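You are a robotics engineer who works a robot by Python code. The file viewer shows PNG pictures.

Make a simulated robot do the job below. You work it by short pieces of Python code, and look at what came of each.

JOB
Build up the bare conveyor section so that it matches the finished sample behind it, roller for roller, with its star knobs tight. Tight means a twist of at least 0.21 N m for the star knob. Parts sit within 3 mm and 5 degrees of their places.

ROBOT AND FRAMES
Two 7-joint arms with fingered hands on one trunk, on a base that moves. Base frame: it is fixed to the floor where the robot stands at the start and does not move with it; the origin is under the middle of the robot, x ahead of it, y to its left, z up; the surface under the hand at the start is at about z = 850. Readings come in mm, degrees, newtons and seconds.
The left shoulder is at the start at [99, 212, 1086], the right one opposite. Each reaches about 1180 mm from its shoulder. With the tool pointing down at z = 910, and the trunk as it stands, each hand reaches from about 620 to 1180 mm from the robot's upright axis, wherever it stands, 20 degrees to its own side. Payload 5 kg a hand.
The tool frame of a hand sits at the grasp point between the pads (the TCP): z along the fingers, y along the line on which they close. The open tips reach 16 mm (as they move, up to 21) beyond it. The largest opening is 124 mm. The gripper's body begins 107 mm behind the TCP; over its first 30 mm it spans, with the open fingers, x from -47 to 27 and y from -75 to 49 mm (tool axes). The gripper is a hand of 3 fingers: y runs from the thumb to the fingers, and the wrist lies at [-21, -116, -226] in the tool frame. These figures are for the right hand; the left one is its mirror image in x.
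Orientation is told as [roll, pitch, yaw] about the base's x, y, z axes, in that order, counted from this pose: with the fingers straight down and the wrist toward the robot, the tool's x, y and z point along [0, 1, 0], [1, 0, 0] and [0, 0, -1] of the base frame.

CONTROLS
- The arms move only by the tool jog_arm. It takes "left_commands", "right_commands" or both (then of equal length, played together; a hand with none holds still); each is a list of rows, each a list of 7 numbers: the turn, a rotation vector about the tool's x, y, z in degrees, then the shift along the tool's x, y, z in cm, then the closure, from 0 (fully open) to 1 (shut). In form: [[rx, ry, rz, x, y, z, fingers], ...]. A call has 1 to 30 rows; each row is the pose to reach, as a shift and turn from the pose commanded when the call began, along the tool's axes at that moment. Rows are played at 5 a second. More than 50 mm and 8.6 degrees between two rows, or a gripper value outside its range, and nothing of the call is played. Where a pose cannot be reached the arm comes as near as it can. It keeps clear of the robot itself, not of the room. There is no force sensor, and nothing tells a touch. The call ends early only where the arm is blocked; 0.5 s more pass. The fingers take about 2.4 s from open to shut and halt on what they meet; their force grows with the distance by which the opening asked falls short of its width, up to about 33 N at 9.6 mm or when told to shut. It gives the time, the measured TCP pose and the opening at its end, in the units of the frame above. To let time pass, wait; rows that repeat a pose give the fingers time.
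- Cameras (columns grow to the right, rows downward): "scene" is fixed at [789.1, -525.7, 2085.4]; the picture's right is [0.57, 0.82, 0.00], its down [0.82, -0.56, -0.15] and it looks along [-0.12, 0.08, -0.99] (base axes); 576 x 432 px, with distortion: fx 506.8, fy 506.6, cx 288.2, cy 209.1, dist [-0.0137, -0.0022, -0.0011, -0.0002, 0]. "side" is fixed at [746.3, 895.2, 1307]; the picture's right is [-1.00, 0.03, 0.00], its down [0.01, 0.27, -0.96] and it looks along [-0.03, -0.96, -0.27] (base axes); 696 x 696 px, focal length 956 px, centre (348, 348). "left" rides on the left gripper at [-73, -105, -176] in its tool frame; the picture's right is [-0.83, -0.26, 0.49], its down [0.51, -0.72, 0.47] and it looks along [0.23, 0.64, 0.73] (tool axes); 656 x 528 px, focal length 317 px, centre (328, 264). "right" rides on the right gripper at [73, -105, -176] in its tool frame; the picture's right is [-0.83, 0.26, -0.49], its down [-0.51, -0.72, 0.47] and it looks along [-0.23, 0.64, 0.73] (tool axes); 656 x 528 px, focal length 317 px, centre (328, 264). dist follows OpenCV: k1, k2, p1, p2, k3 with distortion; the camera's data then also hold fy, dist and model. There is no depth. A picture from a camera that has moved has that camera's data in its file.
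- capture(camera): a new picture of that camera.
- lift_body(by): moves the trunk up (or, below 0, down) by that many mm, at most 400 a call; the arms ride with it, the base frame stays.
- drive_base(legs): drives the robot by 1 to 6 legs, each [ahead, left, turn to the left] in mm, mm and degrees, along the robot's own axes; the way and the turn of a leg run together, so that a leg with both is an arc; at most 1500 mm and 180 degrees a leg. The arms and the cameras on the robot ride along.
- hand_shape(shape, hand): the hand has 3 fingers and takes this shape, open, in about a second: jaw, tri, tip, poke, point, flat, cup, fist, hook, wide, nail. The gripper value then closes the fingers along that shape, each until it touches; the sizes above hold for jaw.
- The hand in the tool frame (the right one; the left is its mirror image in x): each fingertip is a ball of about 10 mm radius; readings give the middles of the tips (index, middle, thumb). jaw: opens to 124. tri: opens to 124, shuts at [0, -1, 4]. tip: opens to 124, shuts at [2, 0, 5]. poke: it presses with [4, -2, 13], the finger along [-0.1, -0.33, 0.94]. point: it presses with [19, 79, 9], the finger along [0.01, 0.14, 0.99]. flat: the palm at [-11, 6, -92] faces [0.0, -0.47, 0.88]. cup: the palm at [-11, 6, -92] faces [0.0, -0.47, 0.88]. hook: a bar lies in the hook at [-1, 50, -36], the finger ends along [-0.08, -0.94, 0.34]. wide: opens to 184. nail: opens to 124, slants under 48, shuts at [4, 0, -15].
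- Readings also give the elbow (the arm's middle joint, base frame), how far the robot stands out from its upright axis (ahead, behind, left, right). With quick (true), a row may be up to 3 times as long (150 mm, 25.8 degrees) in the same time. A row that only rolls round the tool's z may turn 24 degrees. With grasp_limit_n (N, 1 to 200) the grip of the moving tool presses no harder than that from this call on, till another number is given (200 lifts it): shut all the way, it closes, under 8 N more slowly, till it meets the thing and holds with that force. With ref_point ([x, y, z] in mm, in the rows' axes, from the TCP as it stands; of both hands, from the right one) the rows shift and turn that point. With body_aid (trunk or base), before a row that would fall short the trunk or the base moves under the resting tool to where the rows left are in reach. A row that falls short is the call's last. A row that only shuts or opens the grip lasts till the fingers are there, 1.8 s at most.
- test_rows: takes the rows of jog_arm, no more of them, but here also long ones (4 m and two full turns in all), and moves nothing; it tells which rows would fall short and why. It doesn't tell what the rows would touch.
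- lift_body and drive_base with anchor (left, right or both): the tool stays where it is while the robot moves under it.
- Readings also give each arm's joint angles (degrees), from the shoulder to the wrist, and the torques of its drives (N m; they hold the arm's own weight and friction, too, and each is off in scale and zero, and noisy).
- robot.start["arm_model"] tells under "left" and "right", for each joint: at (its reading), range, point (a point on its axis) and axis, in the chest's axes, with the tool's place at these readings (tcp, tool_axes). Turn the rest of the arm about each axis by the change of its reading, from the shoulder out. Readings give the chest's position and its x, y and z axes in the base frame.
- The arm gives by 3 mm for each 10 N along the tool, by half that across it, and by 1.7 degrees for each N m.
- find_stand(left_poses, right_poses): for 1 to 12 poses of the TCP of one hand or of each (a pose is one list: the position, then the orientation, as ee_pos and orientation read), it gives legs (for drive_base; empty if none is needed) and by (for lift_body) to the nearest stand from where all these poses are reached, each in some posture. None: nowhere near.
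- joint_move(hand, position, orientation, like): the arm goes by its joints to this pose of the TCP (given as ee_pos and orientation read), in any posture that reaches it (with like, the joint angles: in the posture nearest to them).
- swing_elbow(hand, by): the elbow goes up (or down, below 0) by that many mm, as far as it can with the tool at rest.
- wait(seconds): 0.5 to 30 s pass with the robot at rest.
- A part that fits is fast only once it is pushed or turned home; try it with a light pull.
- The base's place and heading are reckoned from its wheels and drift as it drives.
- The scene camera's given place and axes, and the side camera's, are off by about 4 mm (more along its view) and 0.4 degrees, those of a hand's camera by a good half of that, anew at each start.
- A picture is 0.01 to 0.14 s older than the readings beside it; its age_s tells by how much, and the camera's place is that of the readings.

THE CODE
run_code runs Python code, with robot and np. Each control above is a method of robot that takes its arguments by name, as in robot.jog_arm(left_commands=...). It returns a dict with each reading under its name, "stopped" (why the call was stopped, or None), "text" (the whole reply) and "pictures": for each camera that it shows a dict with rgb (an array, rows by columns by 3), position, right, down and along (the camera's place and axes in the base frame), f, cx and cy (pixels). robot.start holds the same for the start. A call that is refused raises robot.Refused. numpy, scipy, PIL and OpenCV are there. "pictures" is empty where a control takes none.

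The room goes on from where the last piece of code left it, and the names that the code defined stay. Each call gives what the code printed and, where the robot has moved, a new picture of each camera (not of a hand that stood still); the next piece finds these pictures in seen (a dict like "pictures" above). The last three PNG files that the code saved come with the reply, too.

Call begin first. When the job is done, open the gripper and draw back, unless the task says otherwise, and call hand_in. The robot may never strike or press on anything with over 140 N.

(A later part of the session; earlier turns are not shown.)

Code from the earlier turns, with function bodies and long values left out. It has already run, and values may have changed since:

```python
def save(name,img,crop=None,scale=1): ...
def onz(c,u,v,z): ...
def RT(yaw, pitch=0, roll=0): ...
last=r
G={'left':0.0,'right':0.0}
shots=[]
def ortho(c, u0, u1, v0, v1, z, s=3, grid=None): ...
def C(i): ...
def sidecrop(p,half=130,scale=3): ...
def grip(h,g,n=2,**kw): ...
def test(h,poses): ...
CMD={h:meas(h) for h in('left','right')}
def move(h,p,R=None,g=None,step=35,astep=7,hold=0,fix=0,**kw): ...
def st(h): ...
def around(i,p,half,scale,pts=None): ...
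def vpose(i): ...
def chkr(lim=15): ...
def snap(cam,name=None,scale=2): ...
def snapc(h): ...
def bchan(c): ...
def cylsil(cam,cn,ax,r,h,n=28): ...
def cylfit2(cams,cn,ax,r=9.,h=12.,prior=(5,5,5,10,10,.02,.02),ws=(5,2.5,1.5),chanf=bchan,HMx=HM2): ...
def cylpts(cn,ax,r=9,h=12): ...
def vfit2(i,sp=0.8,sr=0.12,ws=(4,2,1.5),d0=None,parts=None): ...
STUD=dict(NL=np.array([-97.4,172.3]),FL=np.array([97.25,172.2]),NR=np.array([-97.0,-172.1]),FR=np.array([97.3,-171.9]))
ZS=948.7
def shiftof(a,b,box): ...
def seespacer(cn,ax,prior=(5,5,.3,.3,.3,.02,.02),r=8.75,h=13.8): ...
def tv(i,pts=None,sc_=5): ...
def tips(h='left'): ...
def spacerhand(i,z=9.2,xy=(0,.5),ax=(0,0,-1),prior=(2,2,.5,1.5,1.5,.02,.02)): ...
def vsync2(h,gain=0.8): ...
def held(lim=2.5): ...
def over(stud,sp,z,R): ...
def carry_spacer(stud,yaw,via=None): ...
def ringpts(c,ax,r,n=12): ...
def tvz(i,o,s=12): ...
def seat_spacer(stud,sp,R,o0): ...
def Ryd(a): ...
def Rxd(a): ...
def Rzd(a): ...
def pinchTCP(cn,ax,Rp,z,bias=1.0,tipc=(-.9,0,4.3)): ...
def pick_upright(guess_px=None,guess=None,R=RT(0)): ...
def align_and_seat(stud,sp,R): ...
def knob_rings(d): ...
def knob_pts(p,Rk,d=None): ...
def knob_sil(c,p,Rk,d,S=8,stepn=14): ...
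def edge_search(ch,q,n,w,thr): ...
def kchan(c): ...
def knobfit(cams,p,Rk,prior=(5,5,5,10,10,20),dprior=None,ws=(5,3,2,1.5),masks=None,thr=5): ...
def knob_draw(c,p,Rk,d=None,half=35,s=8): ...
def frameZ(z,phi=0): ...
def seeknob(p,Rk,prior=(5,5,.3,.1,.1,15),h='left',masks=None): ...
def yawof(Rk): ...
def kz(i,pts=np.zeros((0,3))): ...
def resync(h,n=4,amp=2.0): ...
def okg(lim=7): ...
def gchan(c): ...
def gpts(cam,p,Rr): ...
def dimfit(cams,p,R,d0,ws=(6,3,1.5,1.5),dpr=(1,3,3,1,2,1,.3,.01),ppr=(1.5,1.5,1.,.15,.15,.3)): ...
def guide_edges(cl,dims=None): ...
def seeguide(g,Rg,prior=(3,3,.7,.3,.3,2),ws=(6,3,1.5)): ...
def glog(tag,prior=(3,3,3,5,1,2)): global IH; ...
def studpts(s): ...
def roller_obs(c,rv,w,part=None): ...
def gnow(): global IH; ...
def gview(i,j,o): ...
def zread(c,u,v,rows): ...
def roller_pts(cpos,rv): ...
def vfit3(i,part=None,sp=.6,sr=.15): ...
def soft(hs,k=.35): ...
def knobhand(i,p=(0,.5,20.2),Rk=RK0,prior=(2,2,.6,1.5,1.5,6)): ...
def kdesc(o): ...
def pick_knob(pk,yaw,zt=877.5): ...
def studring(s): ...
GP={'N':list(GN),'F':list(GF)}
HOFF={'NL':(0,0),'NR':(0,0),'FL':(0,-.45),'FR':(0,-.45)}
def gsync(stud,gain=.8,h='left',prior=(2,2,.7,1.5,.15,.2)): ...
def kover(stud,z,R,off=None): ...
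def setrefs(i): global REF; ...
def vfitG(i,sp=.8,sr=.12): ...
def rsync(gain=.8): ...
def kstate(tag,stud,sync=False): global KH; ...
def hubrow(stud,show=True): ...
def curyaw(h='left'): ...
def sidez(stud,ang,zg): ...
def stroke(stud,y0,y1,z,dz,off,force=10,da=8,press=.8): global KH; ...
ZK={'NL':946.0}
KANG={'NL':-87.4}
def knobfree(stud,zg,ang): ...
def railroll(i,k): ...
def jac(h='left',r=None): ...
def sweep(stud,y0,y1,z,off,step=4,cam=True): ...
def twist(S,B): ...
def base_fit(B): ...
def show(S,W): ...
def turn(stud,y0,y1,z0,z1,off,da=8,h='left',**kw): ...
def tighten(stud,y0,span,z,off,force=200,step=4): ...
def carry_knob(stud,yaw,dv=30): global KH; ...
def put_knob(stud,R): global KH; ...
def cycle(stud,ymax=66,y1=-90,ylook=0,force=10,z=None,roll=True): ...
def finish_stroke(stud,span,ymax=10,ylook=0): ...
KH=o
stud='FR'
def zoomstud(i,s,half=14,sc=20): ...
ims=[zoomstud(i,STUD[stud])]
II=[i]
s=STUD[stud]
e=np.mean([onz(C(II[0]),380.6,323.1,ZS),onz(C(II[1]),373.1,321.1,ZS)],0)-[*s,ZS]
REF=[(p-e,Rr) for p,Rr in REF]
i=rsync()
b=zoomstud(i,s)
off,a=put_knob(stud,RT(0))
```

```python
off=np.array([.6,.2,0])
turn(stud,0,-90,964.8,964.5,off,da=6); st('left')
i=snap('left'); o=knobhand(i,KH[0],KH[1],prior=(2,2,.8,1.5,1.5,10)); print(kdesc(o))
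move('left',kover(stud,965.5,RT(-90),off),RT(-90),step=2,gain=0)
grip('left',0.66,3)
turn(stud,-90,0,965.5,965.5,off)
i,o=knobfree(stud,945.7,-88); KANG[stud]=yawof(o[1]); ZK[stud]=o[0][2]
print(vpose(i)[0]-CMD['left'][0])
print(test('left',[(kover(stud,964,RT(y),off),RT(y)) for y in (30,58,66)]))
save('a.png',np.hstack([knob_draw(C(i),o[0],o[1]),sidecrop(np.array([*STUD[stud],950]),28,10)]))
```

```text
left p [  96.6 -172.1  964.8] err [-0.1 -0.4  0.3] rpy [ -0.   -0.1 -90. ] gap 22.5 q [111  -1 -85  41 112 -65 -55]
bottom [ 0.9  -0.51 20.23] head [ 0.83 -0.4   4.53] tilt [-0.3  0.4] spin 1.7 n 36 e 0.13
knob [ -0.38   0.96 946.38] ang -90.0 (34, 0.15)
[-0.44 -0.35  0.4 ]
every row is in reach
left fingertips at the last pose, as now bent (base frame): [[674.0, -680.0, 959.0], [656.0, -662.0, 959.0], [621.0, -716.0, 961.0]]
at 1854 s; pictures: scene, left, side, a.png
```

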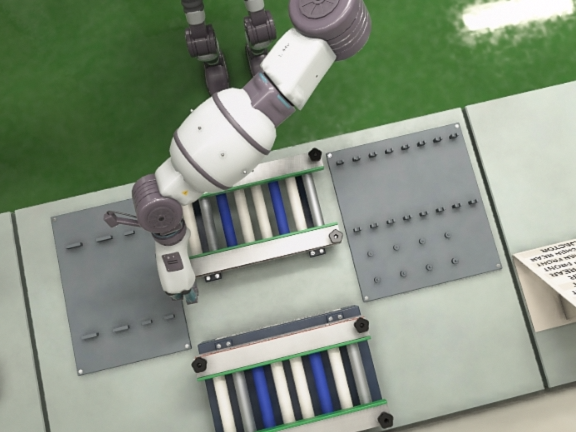

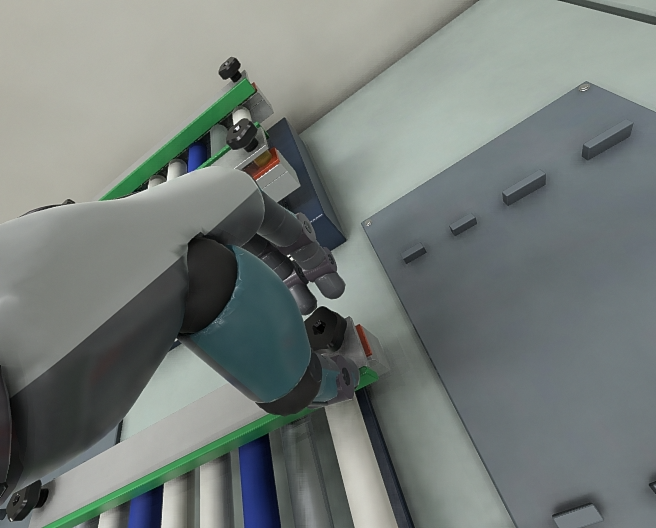

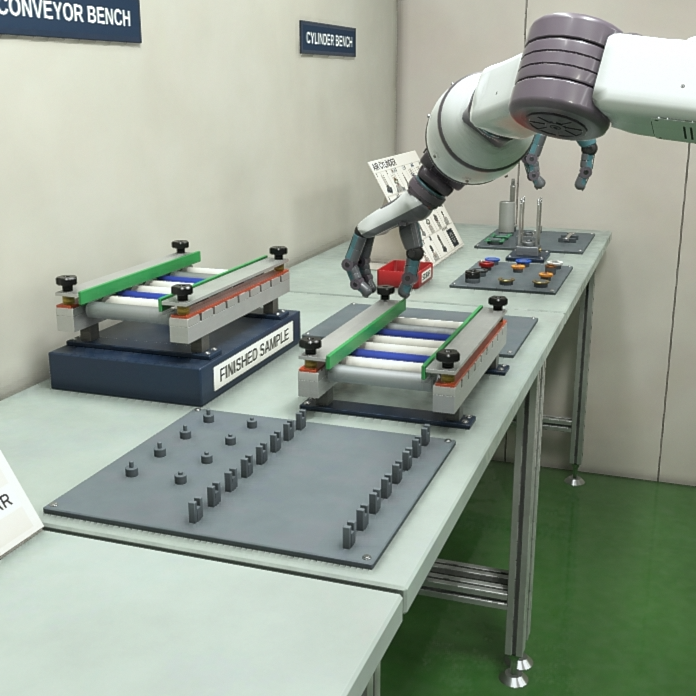

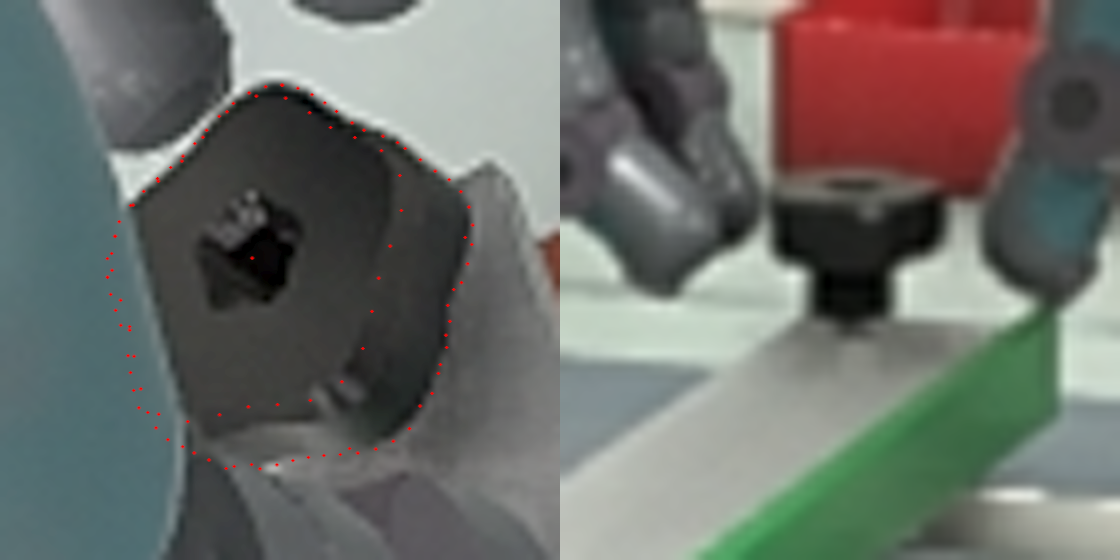

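```python
e=np.array([-.3,1.1,0]); REF=[(p-e,Rr) for p,Rr in REF]; CMD['left']=(CMD['left'][0]-e,CMD['left'][1]); ZK[stud]=945.8
ims=[]
for k in range(6):
    lag,a=cycle(stud,ymax=62,roll=False); ims.append(a)
    if abs(lag)>11: break
save('a.png',np.hstack(ims[-3:]))
```

```text
spin 0.8 -> 2.5 pos [ 0.6  0.5 19.7] [ 1.1 -0.2 19.7] gap 22.7 tq [1.13, 0.17, -0.05]
knob [  0.05   0.07 945.92] ang -88.7 (36, 0.08)
y0 54.0 lag 1.3 vis-cmd [-0.1 -0.1  0.5] q [116, 1, -96, 67, 57, -71, 74]
spin 1.3 -> 3.7 pos [ 0.1  0.9 19.7] [ 0.1  0.6 19.6] gap 25.2 tq [0.91, 0.24, -0.18]
knob [ -0.03   0.13 945.46] ang -87.2 (35, 0.13)
y0 55.3 lag 2.8 vis-cmd [-0.  -0.6 -0.4] q [118, 1, -99, 67, 58, -69, 76]
spin -0.1 -> 1.5 pos [ 0.3  1.1 19.6] [ 0.4  1.  19.6] gap 24.3 tq [1.11, 0.08, -0.02]
knob [ -0.01   0.01 945.02] ang -88.1 (37, 0.11)
y0 56.8 lag 1.9 vis-cmd [-0.2  0.3 -0. ] q [117, 1, -98, 68, 57, -70, 75]
spin -0.1 -> 3.6 pos [ 0.2  1.1 19.7] [ 0.3  0.6 19.6] gap 23.9 tq [1.16, 0.48, -0.07]
knob [ -0.02   0.15 944.57] ang -88.3 (36, 0.08)
y0 55.9 lag 1.7 vis-cmd [-0.3 -0.1  0.1] q [116, 1, -96, 67, 56, -71, 74]
spin 0.1 -> 1.7 pos [ 0.2  1.  19.7] [ 0.9  0.5 19.7] gap 22.1 tq [0.84, 0.04, 0.05]
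knob [  0.04   0.01 944.34] ang -90.1 (36, 0.11)
y0 55.7 lag -0.1 vis-cmd [ 0.  -0.   0.7] q [115, 2, -95, 67, 55, -71, 74]
spin -0.1 -> 2.0 pos [ 0.7  0.8 19.9] [ 0.9  0.7 19.9] gap 22.6 tq [0.96, 0.47, -0.12]
knob [  0.01   0.12 943.97] ang -89.5 (36, 0.08)
y0 53.9 lag 0.5 vis-cmd [0.  0.2 0.1] q [117, 1, -97, 68, 57, -70, 75]
at 1934 s; pictures: scene, side, a.png
```

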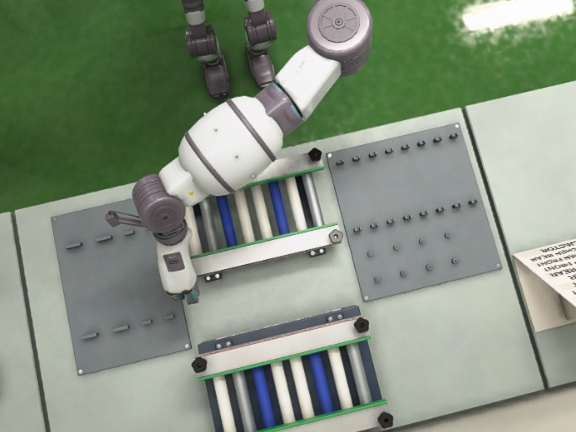

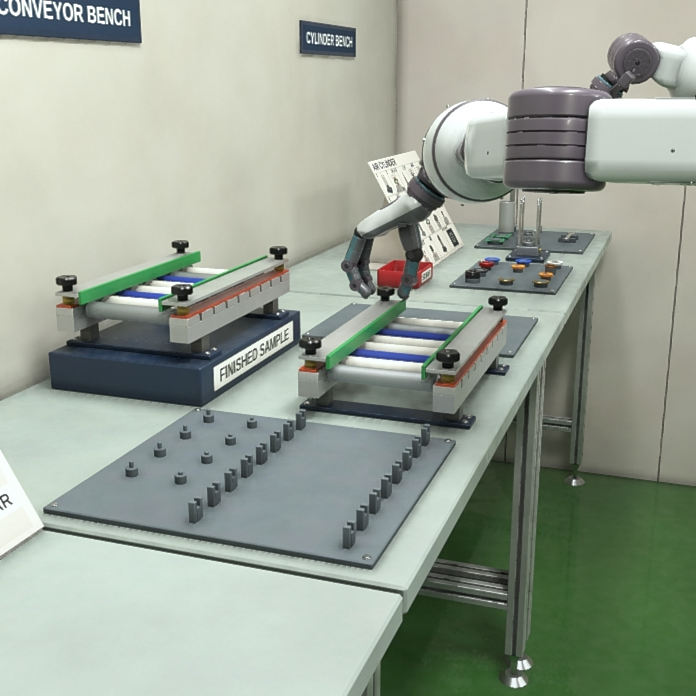

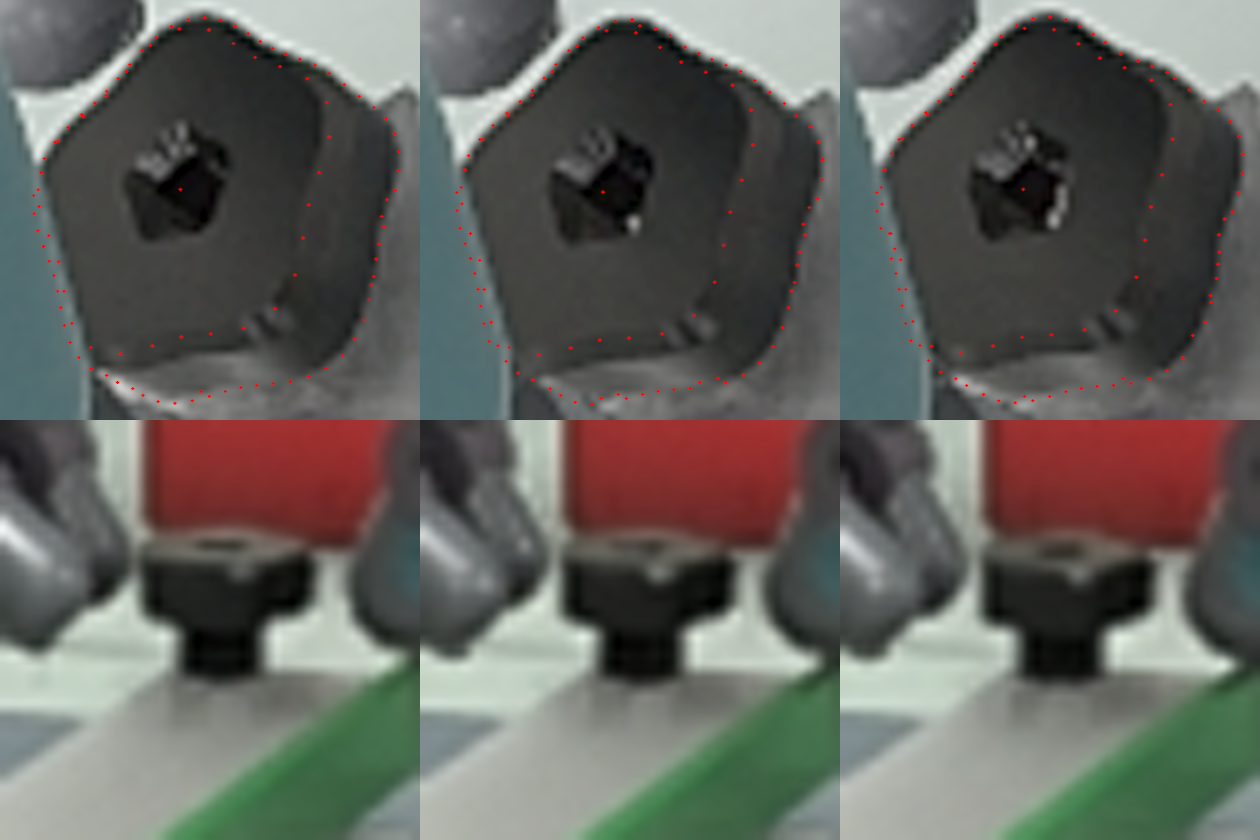

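```python
ims=[]
for k in range(6):
    lag,a=cycle(stud,ymax=62,roll=False); ims.append(a)
    if abs(lag)>11: break
save('a.png',np.hstack(ims[-3:]))
```

```text
spin 0.5 -> 2.5 pos [ 0.5  0.8 20.2] [ 0.7  0.4 20.2] gap 23.9 tq [0.87, 0.46, 0.05]
knob [  0.02   0.11 943.57] ang -88.2 (37, 0.1)
y0 54.5 lag 1.8 vis-cmd [-0.1  0.1  0.1] q [118, 1, -99, 67, 59, -69, 75]
spin 1.4 -> 3.0 pos [ 0.   0.6 20.6] [ 0.8 -0.2 20.7] gap 22.5 tq [0.81, 0.01, 0.23]
knob [ -0.     0.08 942.99] ang -88.6 (35, 0.05)
y0 55.8 lag 1.4 vis-cmd [ 0.5 -0.4  0.3] q [116, 1, -97, 67, 56, -70, 75]
spin 0.5 -> 4.0 pos [-0.2  1.4 21.1] [ 0.   0.4 21.2] gap 23.6 tq [1.59, 0.24, -0.03]
knob [  0.02   0.15 942.69] ang -86.7 (36, 0.15)
y0 55.4 lag 3.3 vis-cmd [-0.4 -0.5  0.5] q [116, 1, -96, 68, 56, -71, 75]
spin -0.8 -> -0.1 pos [-0.1  0.5 21.5] [-0.3 -1.  21.6] gap 18.1 tq [0.31, 1.01, -0.45]
knob [  0.12   0.09 942.63] ang -62.4 (40, 0.14)
y0 57.3 lag 27.6 vis-cmd [0.5 0.7 0.2] q [117, 1, -98, 67, 57, -70, 75]
at 1988 s; pictures: scene, side, a.png
```

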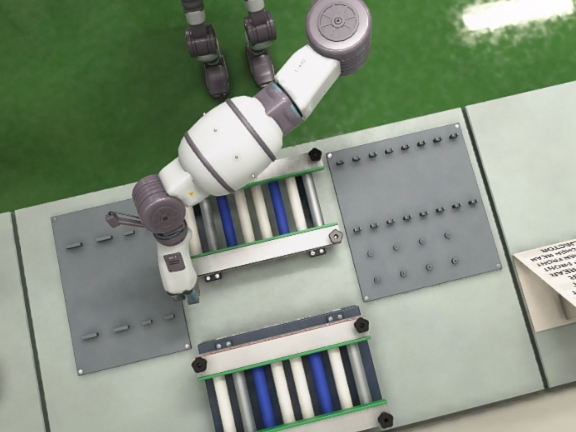

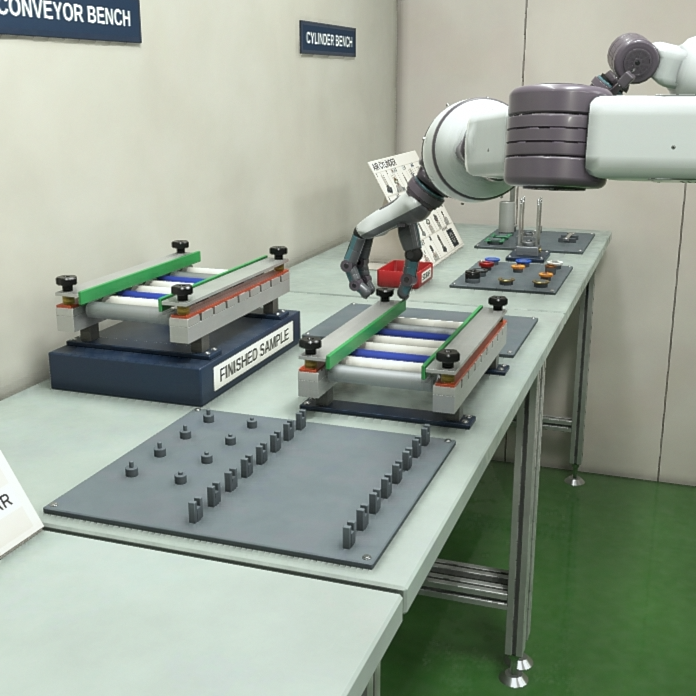

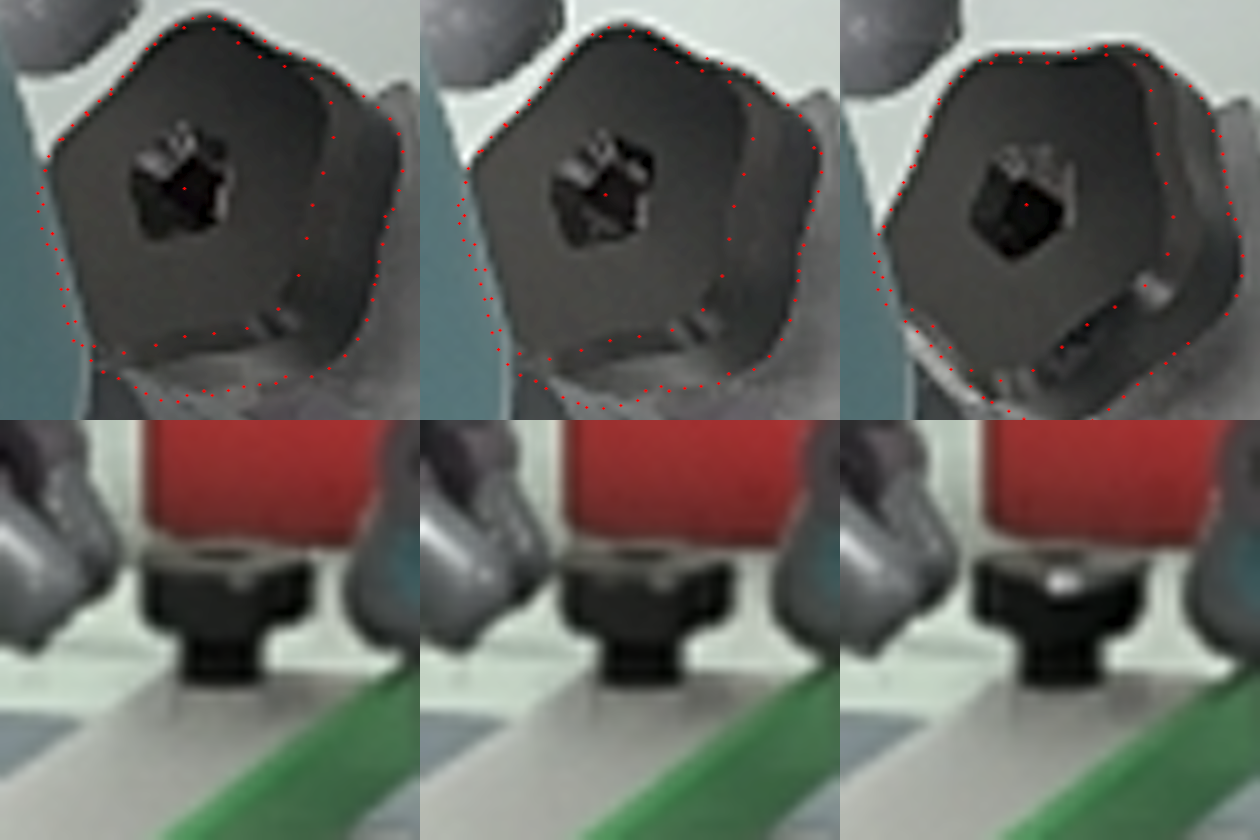

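```python
print(last['clock'],stud,KANG,ZK,G,off); st('left'); print(tips(),curyaw())
i,o=knobfree(stud,942.4,KANG[stud]); print(robot.capture(camera='side')['text'][:300])
save('a.png',np.hstack([knob_draw(C(i),o[0],o[1]),sidecrop(np.array([*STUD[stud],950]),28,10)]))
```

```text
1988.1 FR {'NL': np.float64(-40.76524091266233), 'NR': np.float64(-45.099757724167404), 'FL': np.float64(27.671843207540103), 'FR': np.float64(-62.39430162540679)} {'NL': np.float64(942.1822171017407), 'NR': 942.1, 'FL': 942.1, 'FR': np.float64(942.4484664707558)} {'left': 0.66, 'right': 0.55} [0.6 0.2 0. ]
left p [  98.5 -170.9  964.3] err [ 0.9  0.9 -0. ] rpy [0.1 0.  0.2] gap 42.2 q [117   1 -98  67  57 -70  75]
(42.2, [[-11.8, 30.6, 5.0], [12.9, 31.6, 5.3], [-0.1, -32.3, 5.0]]) 0.04338429834480526
knob [  0.12   0.09 942.61] ang -62.5 (42, 0.15)
taken
at 1988 s; pictures: a.png
```

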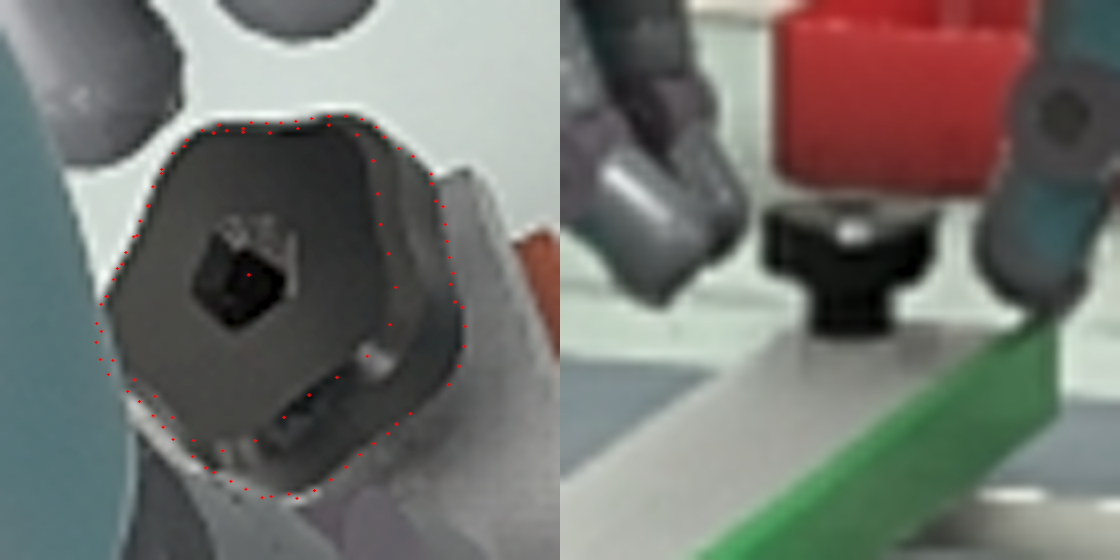

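```python
ZK[stud]=942.1
S,W,a=finish_stroke(stud,80,ymax=15); save('a.png',a)
```

```text
base7 -0.066
left p [  98.  -172.8  963.3] err [ 0.6 -0.2 -0.4] rpy [0.  0.  9.7] gap 42.1 q [116  -1 -98  65  56 -76  83]
(20.5, [[-13.2, 17.3, 4.7], [13.6, 20.8, 3.9], [-0.6, -22.1, 4.3]])
5.6 spin 3.1 knob 8.7 tq7 -0.08 F [ 0.2  3.1 -2.1] Tz 0.13 gap 20.0 [-13.2  13.1  -0.9]
1.6 spin 6.4 knob 8.1 tq7 0.02 F [-1.3  3.  -2.5] Tz 0.1 gap 19.9 [-13.3  12.7  -2.6]
-2.4 spin 6.6 knob 4.3 tq7 0.01 F [-2.7  3.8 -0.5] Tz 0.17 gap 19.5 [-13.3  12.7  -2.6]
-6.4 spin 7.0 knob 0.7 tq7 -0.18 F [-1.5  2.7 -2.1] Tz 0.34 gap 19.1 [-13.3  12.7  -2.6]
-10.4 spin 6.2 knob -4.2 tq7 -0.13 F [-1.   4.3 -2.2] Tz 0.28 gap 19.0 [-13.   12.7  -1.6]
-14.4 spin 5.8 knob -8.6 tq7 -0.03 F [-0.1  3.7 -2. ] Tz 0.09 gap 19.0 [-13.   12.7  -1.6]
-18.4 spin 6.5 knob -11.9 tq7 -0.08 F [ 0.8  4.3 -1.4] Tz 0.1 gap 19.0 [-13.   12.7  -1.6]
-22.4 spin 5.8 knob -16.6 tq7 -0.28 F [ 1.3  5.9 -0.8] Tz 0.35 gap 19.0 [-13.   12.7  -1.6]
-26.4 spin 5.9 knob -20.4 tq7 0.13 F [ 1.5  6.2 -3.8] Tz -0.13 gap 19.1 [-13.   12.7  -1.6]
-30.4 spin 6.1 knob -24.3 tq7 -0.29 F [ 0.8  5.5 -3. ] Tz 0.4 gap 19.1 [-13.   12.7  -1.6]
-34.4 spin 6.2 knob -28.2 tq7 0.0 F [ 1.5  4.9 -3.4] Tz -0.0 gap 19.1 [-13.   12.7  -1.6]
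-38.4 spin 7.1 knob -31.3 tq7 -0.03 F [ 1.1  5.6 -1.6] Tz 0.03 gap 19.1 [-13.   12.7  -1.6]
-42.4 spin 5.7 knob -36.7 tq7 -0.16 F [ 1.8  6.6 -1.3] Tz 0.17 gap 19.1 [-13.   12.7   0.1]
-46.4 spin 4.3 knob -42.1 tq7 -0.21 F [ 1.1  6.2 -0.7] Tz 0.25 gap 19.1 [-13.   12.7   0.1]
-50.4 spin 6.1 knob -44.3 tq7 -0.2 F [ 3.5  4.7 -2.5] Tz 0.1 gap 19.1 [-13.   12.7   0.1]
-54.4 spin 5.1 knob -49.3 tq7 -0.26 F [ 1.   5.1 -2.7] Tz 0.32 gap 19.1 [-13.   12.7   0.1]
-58.4 spin 4.8 knob -53.6 tq7 -0.13 F [ 1.6  5.2 -1.8] Tz 0.11 gap 19.1 [-13.   12.7   0.1]
-62.4 spin 5.4 knob -57.0 tq7 -0.11 F [ 2.6  4.7 -1.8] Tz 0.02 gap 19.1 [-13.   12.7   0.1]
-66.4 spin 5.7 knob -60.7 tq7 -0.19 F [ 2.1  4.7 -1.5] Tz 0.13 gap 19.1 [-13.   12.7   0.1]
-70.4 spin 6.2 knob -64.2 tq7 -0.4 F [ 2.1  3.7 -3.2] Tz 0.4 gap 19.1 [-12.2  12.7   0.1]
mean Tz 0.167 mean tq7 -0.13
left p [  98.  -171.8  963.5] err [ 1.3  0.1 -0.3] rpy [ -0.1   0.1 -69.7] gap 19.1 q [110   4 -85  55  96 -56 -23]
knob [  0.02   0.15 942.32] ang -63.5 (38, 0.13)
turned (mod 72) 1.2
at 2023 s; pictures: scene, side, a.png
```

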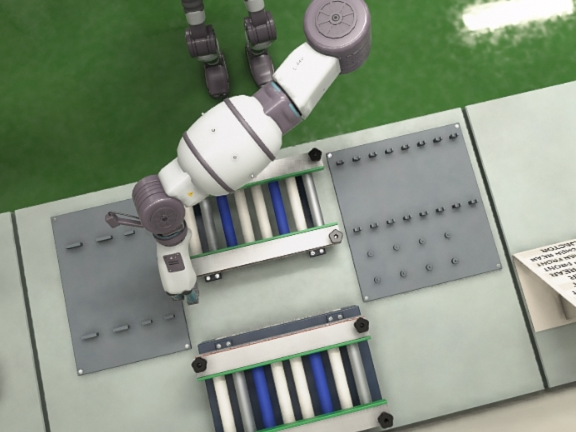

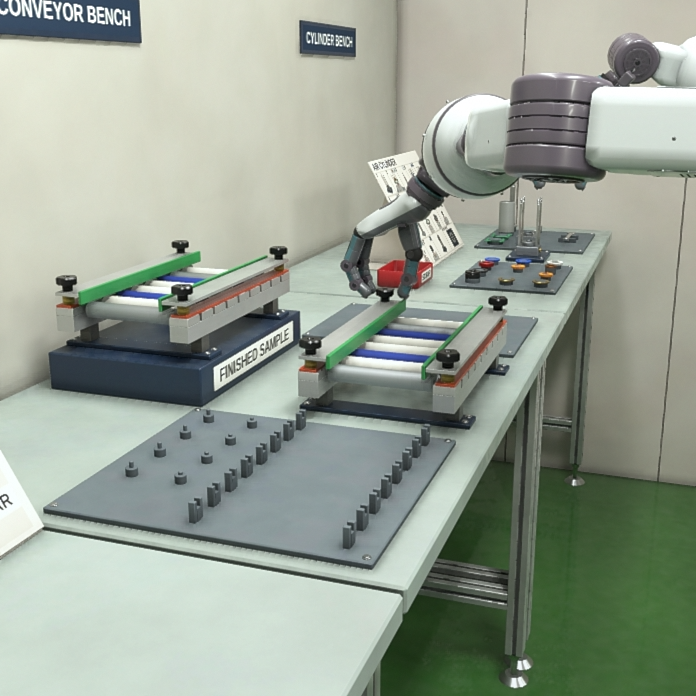

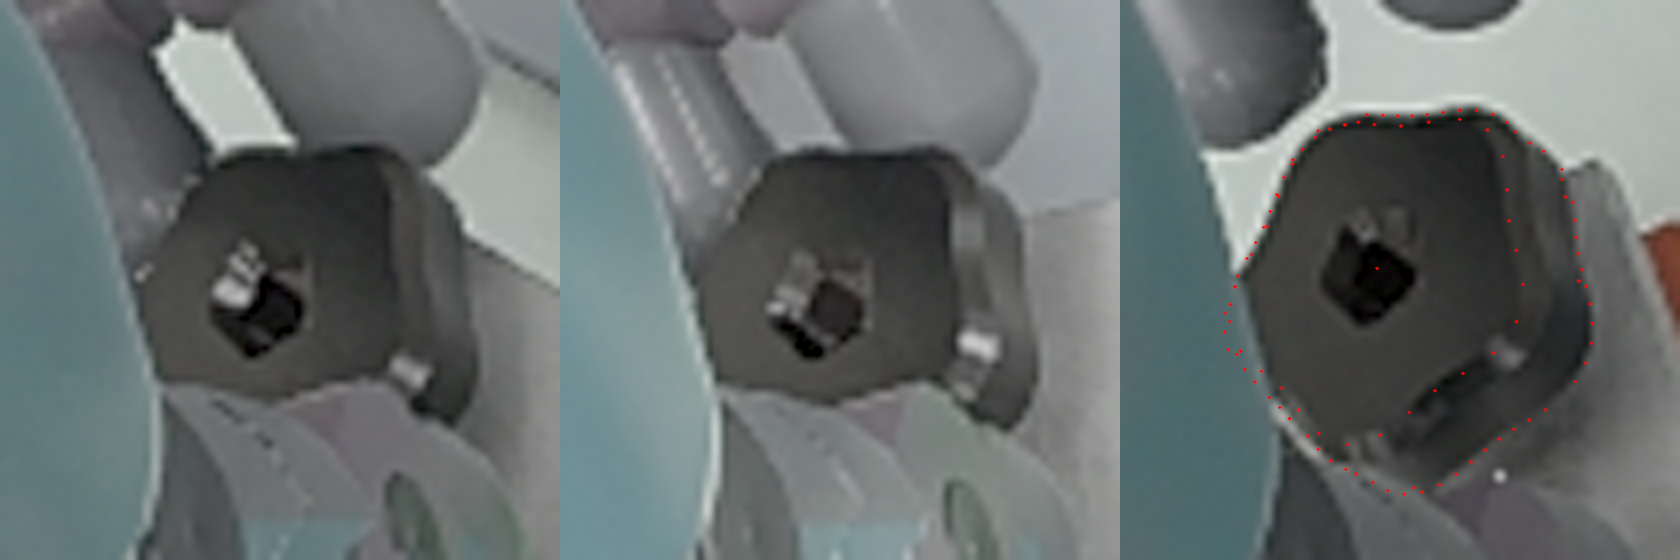

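```python
S,W,a=finish_stroke(stud,80,ymax=15); save('a.png',a)
```

```text
base7 -0.075
left p [  97.1 -171.1  963.4] err [-0.   1.2 -0.3] rpy [ 0.  -0.1  8.3] gap 43.1 q [ 119   -1 -101   66   59  -74   83]
(21.8, [[-12.3, 19.2, 4.9], [13.4, 20.2, 4.9], [0.7, -23.3, 3.2]])
4.5 spin 3.5 knob 8.0 tq7 -0.09 F [-1.3 -0.4  0.2] Tz 0.13 gap 21.3 [-13.2  13.8  -1.2]
0.5 spin 7.3 knob 7.8 tq7 -0.2 F [-0.2 -1.3 -1. ] Tz 0.2 gap 19.1 [-11.2  14.   -2. ]
-3.5 spin 12.1 knob 8.5 tq7 -0.03 F [-2.7 -0.4 -0.5] Tz 0.13 gap 19.0 [-11.2  13.6  -3.5]
-7.5 spin 11.2 knob 3.7 tq7 0.01 F [-4.5  1.8 -0.6] Tz 0.23 gap 18.3 [-14.3  12.9  -2.6]
-11.5 spin 10.5 knob -1.1 tq7 -0.08 F [-4.4  1.8  0.2] Tz 0.31 gap 18.7 [-14.2  12.9  -2.6]
-15.5 spin 8.4 knob -7.1 tq7 -0.06 F [-4.2  2.4 -1.8] Tz 0.32 gap 18.6 [-14.4  12.9  -0.6]
-19.5 spin 7.3 knob -12.2 tq7 -0.3 F [-2.8  2.1  0.5] Tz 0.5 gap 18.6 [-14.4  12.9  -2.1]
-23.5 spin 7.2 knob -16.3 tq7 -0.21 F [-3.   2.6 -0.6] Tz 0.41 gap 18.6 [-14.4  12.9  -2.2]
-27.5 spin 8.9 knob -18.7 tq7 -0.11 F [-2.7  3.4  1.9] Tz 0.24 gap 18.7 [-14.4  12.2   0. ]
-31.5 spin 8.6 knob -23.0 tq7 -0.07 F [-2.5  2.3 -1.1] Tz 0.2 gap 18.7 [-14.4  12.2   0. ]
-35.5 spin 9.7 knob -25.8 tq7 -0.06 F [-3.8  4.2 -2.5] Tz 0.32 gap 18.7 [-14.4  12.2   0. ]
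-39.5 spin 8.8 knob -30.8 tq7 0.0 F [-3.8  4.  -1.6] Tz 0.22 gap 18.6 [-14.4  12.2   0. ]
-43.5 spin 6.8 knob -36.7 tq7 0.05 F [-3.1  5.7 -1.1] Tz 0.14 gap 18.6 [-14.4  12.2   0. ]
-47.5 spin 8.7 knob -38.8 tq7 -0.26 F [-1.9  5.  -0.8] Tz 0.43 gap 18.7 [-14.4  12.2   0. ]
-51.5 spin 6.9 knob -44.7 tq7 0.03 F [-0.5  3.8 -2.1] Tz -0.01 gap 18.7 [-14.4  12.2   0. ]
-55.5 spin 7.6 knob -48.0 tq7 -0.29 F [-3.5  5.2 -0.6] Tz 0.55 gap 18.7 [-14.4  12.2   0. ]
-59.5 spin 11.3 knob -48.3 tq7 -0.33 F [-2.   5.  -0.7] Tz 0.51 gap 18.7 [-14.4  12.8  -1.2]
-63.5 spin 15.8 knob -47.7 tq7 -0.46 F [-3.1  3.  -1.3] Tz 0.69 gap 18.7 [-14.4  12.7  -2.7]
-67.5 spin 16.6 knob -51.0 tq7 -0.26 F [ 3.1  5.3 -2.3] Tz 0.16 gap 19.9 [-12.4  12.3  -0.7]
-71.5 spin 10.8 knob -60.7 tq7 -0.4 F [4.9 6.1 0.9] Tz 0.2 gap 19.2 [-12.9  12.3  -0.7]
mean Tz 0.293 mean tq7 -0.156
left p [  93.  -173.   964.4] err [-3.7 -1.1  0.6] rpy [  0.   -0.2 -70.6] gap 19.2 q [110   4 -85  55  96 -55 -25]
knob [ -0.09   0.22 942.47] ang -46.1 (31, 0.15)
turned (mod 72) 54.5
at 2059 s; pictures: scene, side, a.png
```

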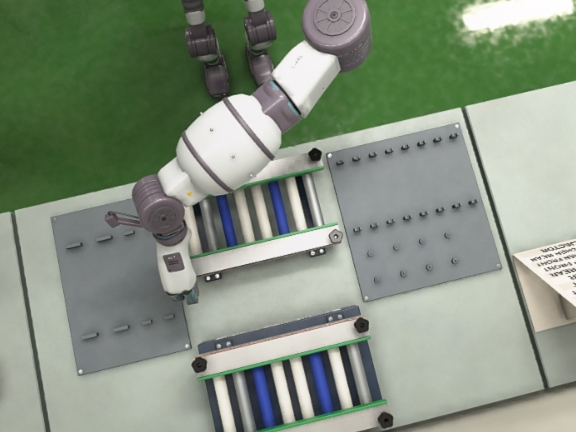

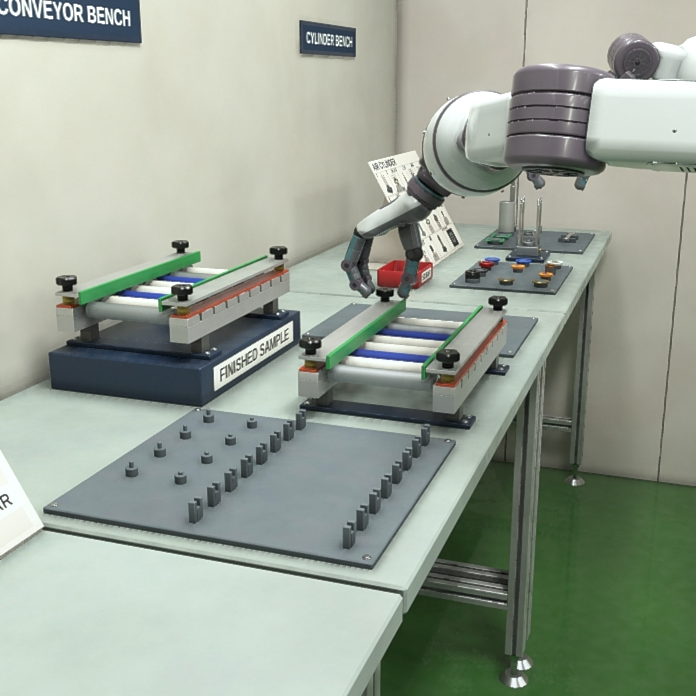

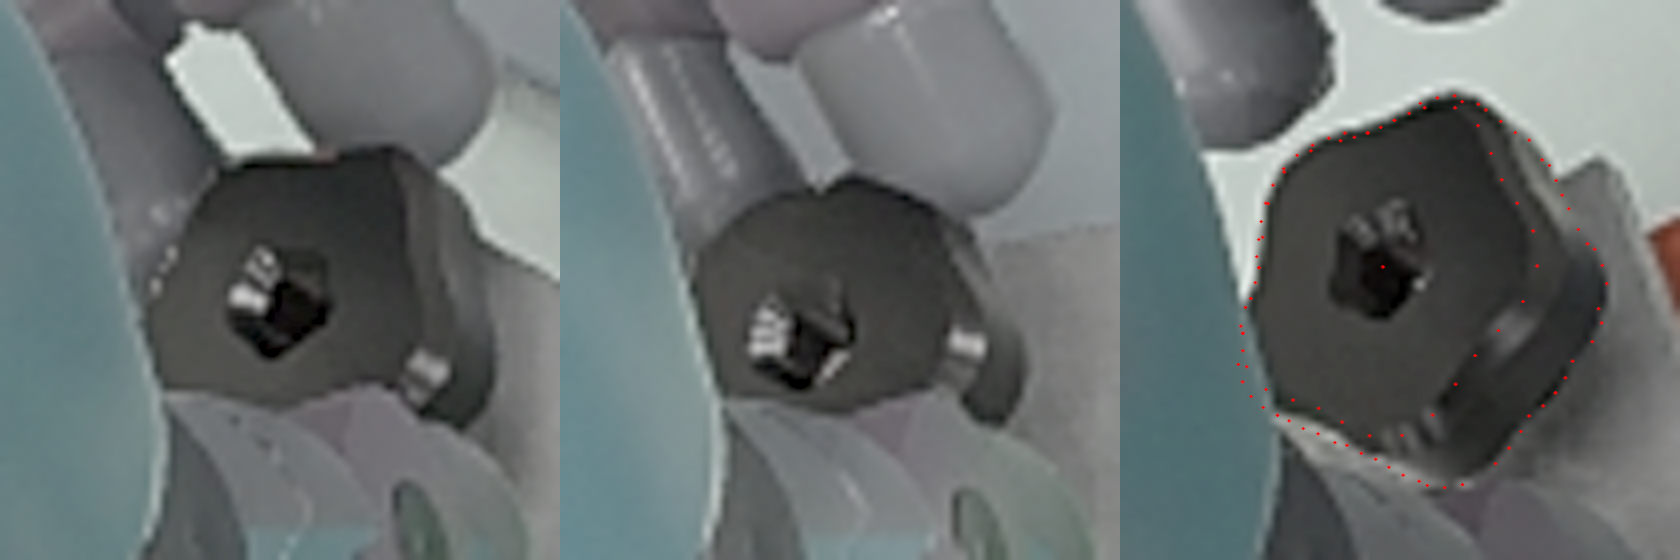

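```python
S,W,a=finish_stroke(stud,24,ymax=30); save('a.png',a)
```

```text
base7 -0.093
left p [  97.2 -172.9  964.2] err [-0.2 -0.3  0.3] rpy [ 0.1  0.  25.8] gap 44.5 q [113  -6 -92  59  51 -88  93]
(22.7, [[-12.2, 20.7, 4.5], [13.5, 20.6, 4.6], [0.3, -22.6, 2.8]])
21.9 spin 4.6 knob 26.5 tq7 0.13 F [-2.5  3.  -0.7] Tz -0.18 gap 21.9 [-10.3  13.   -0.6]
17.9 spin 7.7 knob 25.6 tq7 -0.1 F [-1.8  1.4 -0.8] Tz 0.08 gap 21.7 [-10.3  12.9  -1.5]
13.9 spin 11.6 knob 25.5 tq7 -0.36 F [-0.4  4.  -2.5] Tz 0.45 gap 21.7 [-11.8  12.9  -4.5]
9.9 spin 15.2 knob 25.1 tq7 -0.06 F [-4.4  3.7 -3.9] Tz 0.37 gap 21.4 [-13.3  14.7  -4.2]
5.9 spin 19.9 knob 25.9 tq7 -0.33 F [-1.8  2.5 -2.3] Tz 0.55 gap 21.8 [-12.2  13.9  -5. ]
1.9 spin 23.3 knob 25.3 tq7 -0.42 F [-2.8  4.  -1. ] Tz 0.78 gap 21.8 [-12.2  13.9  -5.3]
mean Tz 0.344 mean tq7 -0.19
left p [  96.4 -170.4  963.5] err [-0.7  2.2 -0.3] rpy [0.2 0.1 3.4] gap 21.8 q [113   1 -92  66  52 -75  75]
knob [ -0.15   0.21 942.01] ang 96.4 (30, 0.1)
turned (mod 72) 1.5
at 2075 s; pictures: scene, side, a.png
```

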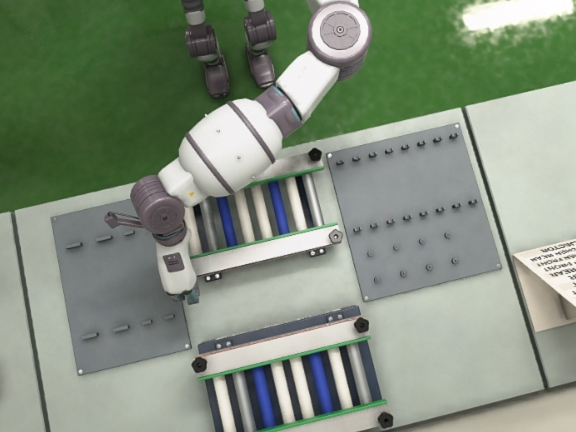

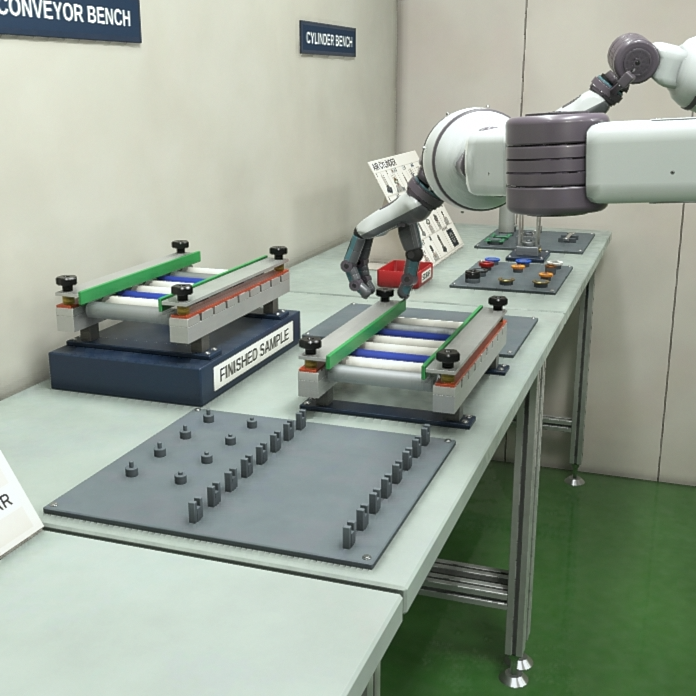

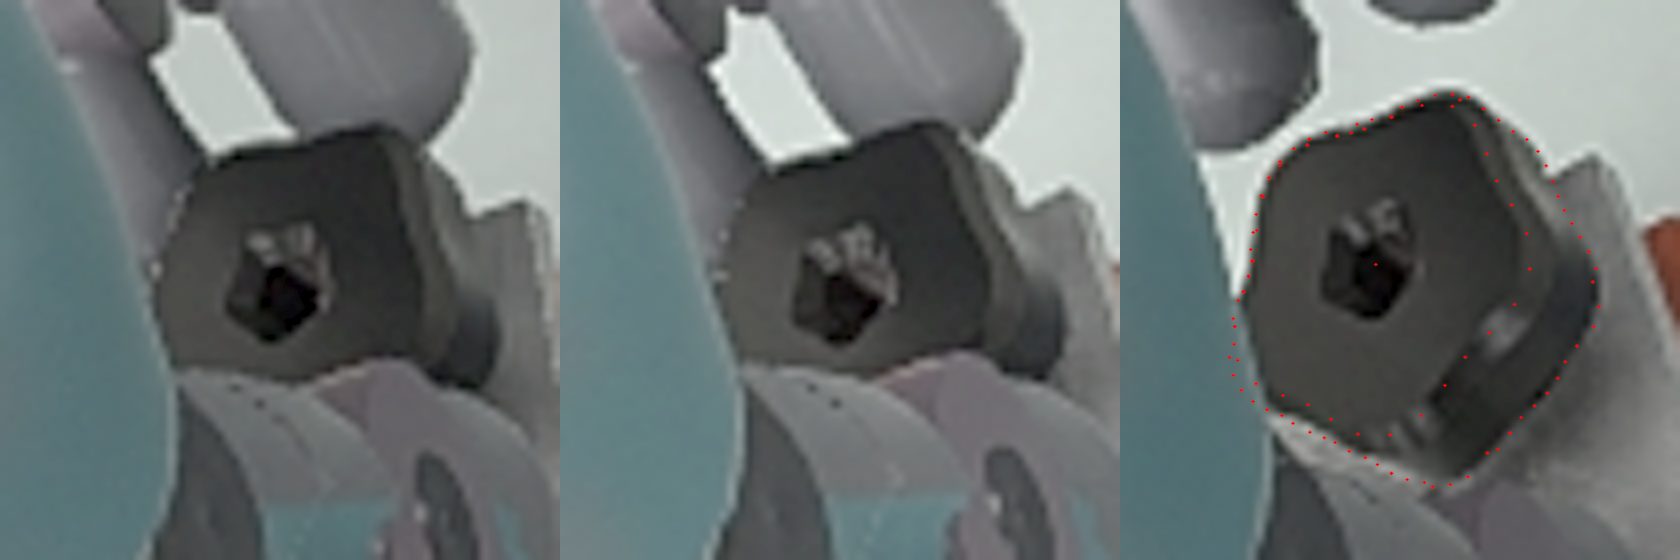

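```python
move('left',kover('FR',1040,RT(0),off),RT(0),step=12)
move('left',[20,120,1090],RT(0),step=30); ia=snapc('left')
move('left',[0,400,1080],RT(0),step=30); ib=snapc('left')
isc=snap('scene'); isd=snap('side')
top=ortho(C(isc),-130,130,-210,210,930,s=2.5); smp=ortho(C(isc),255,515,-215,205,930+56,s=2.5)
save('a.png',np.vstack([smp,top]))
save('b.png',shots[isd]['rgb'],crop=(40,225,530,440),scale=3)
save('c.png',np.hstack([shots[ia]['rgb'],shots[ib]['rgb']]),scale=1.4)
```

```text
at 2083 s; pictures: scene, left, side, a.png, b.png, c.png
```

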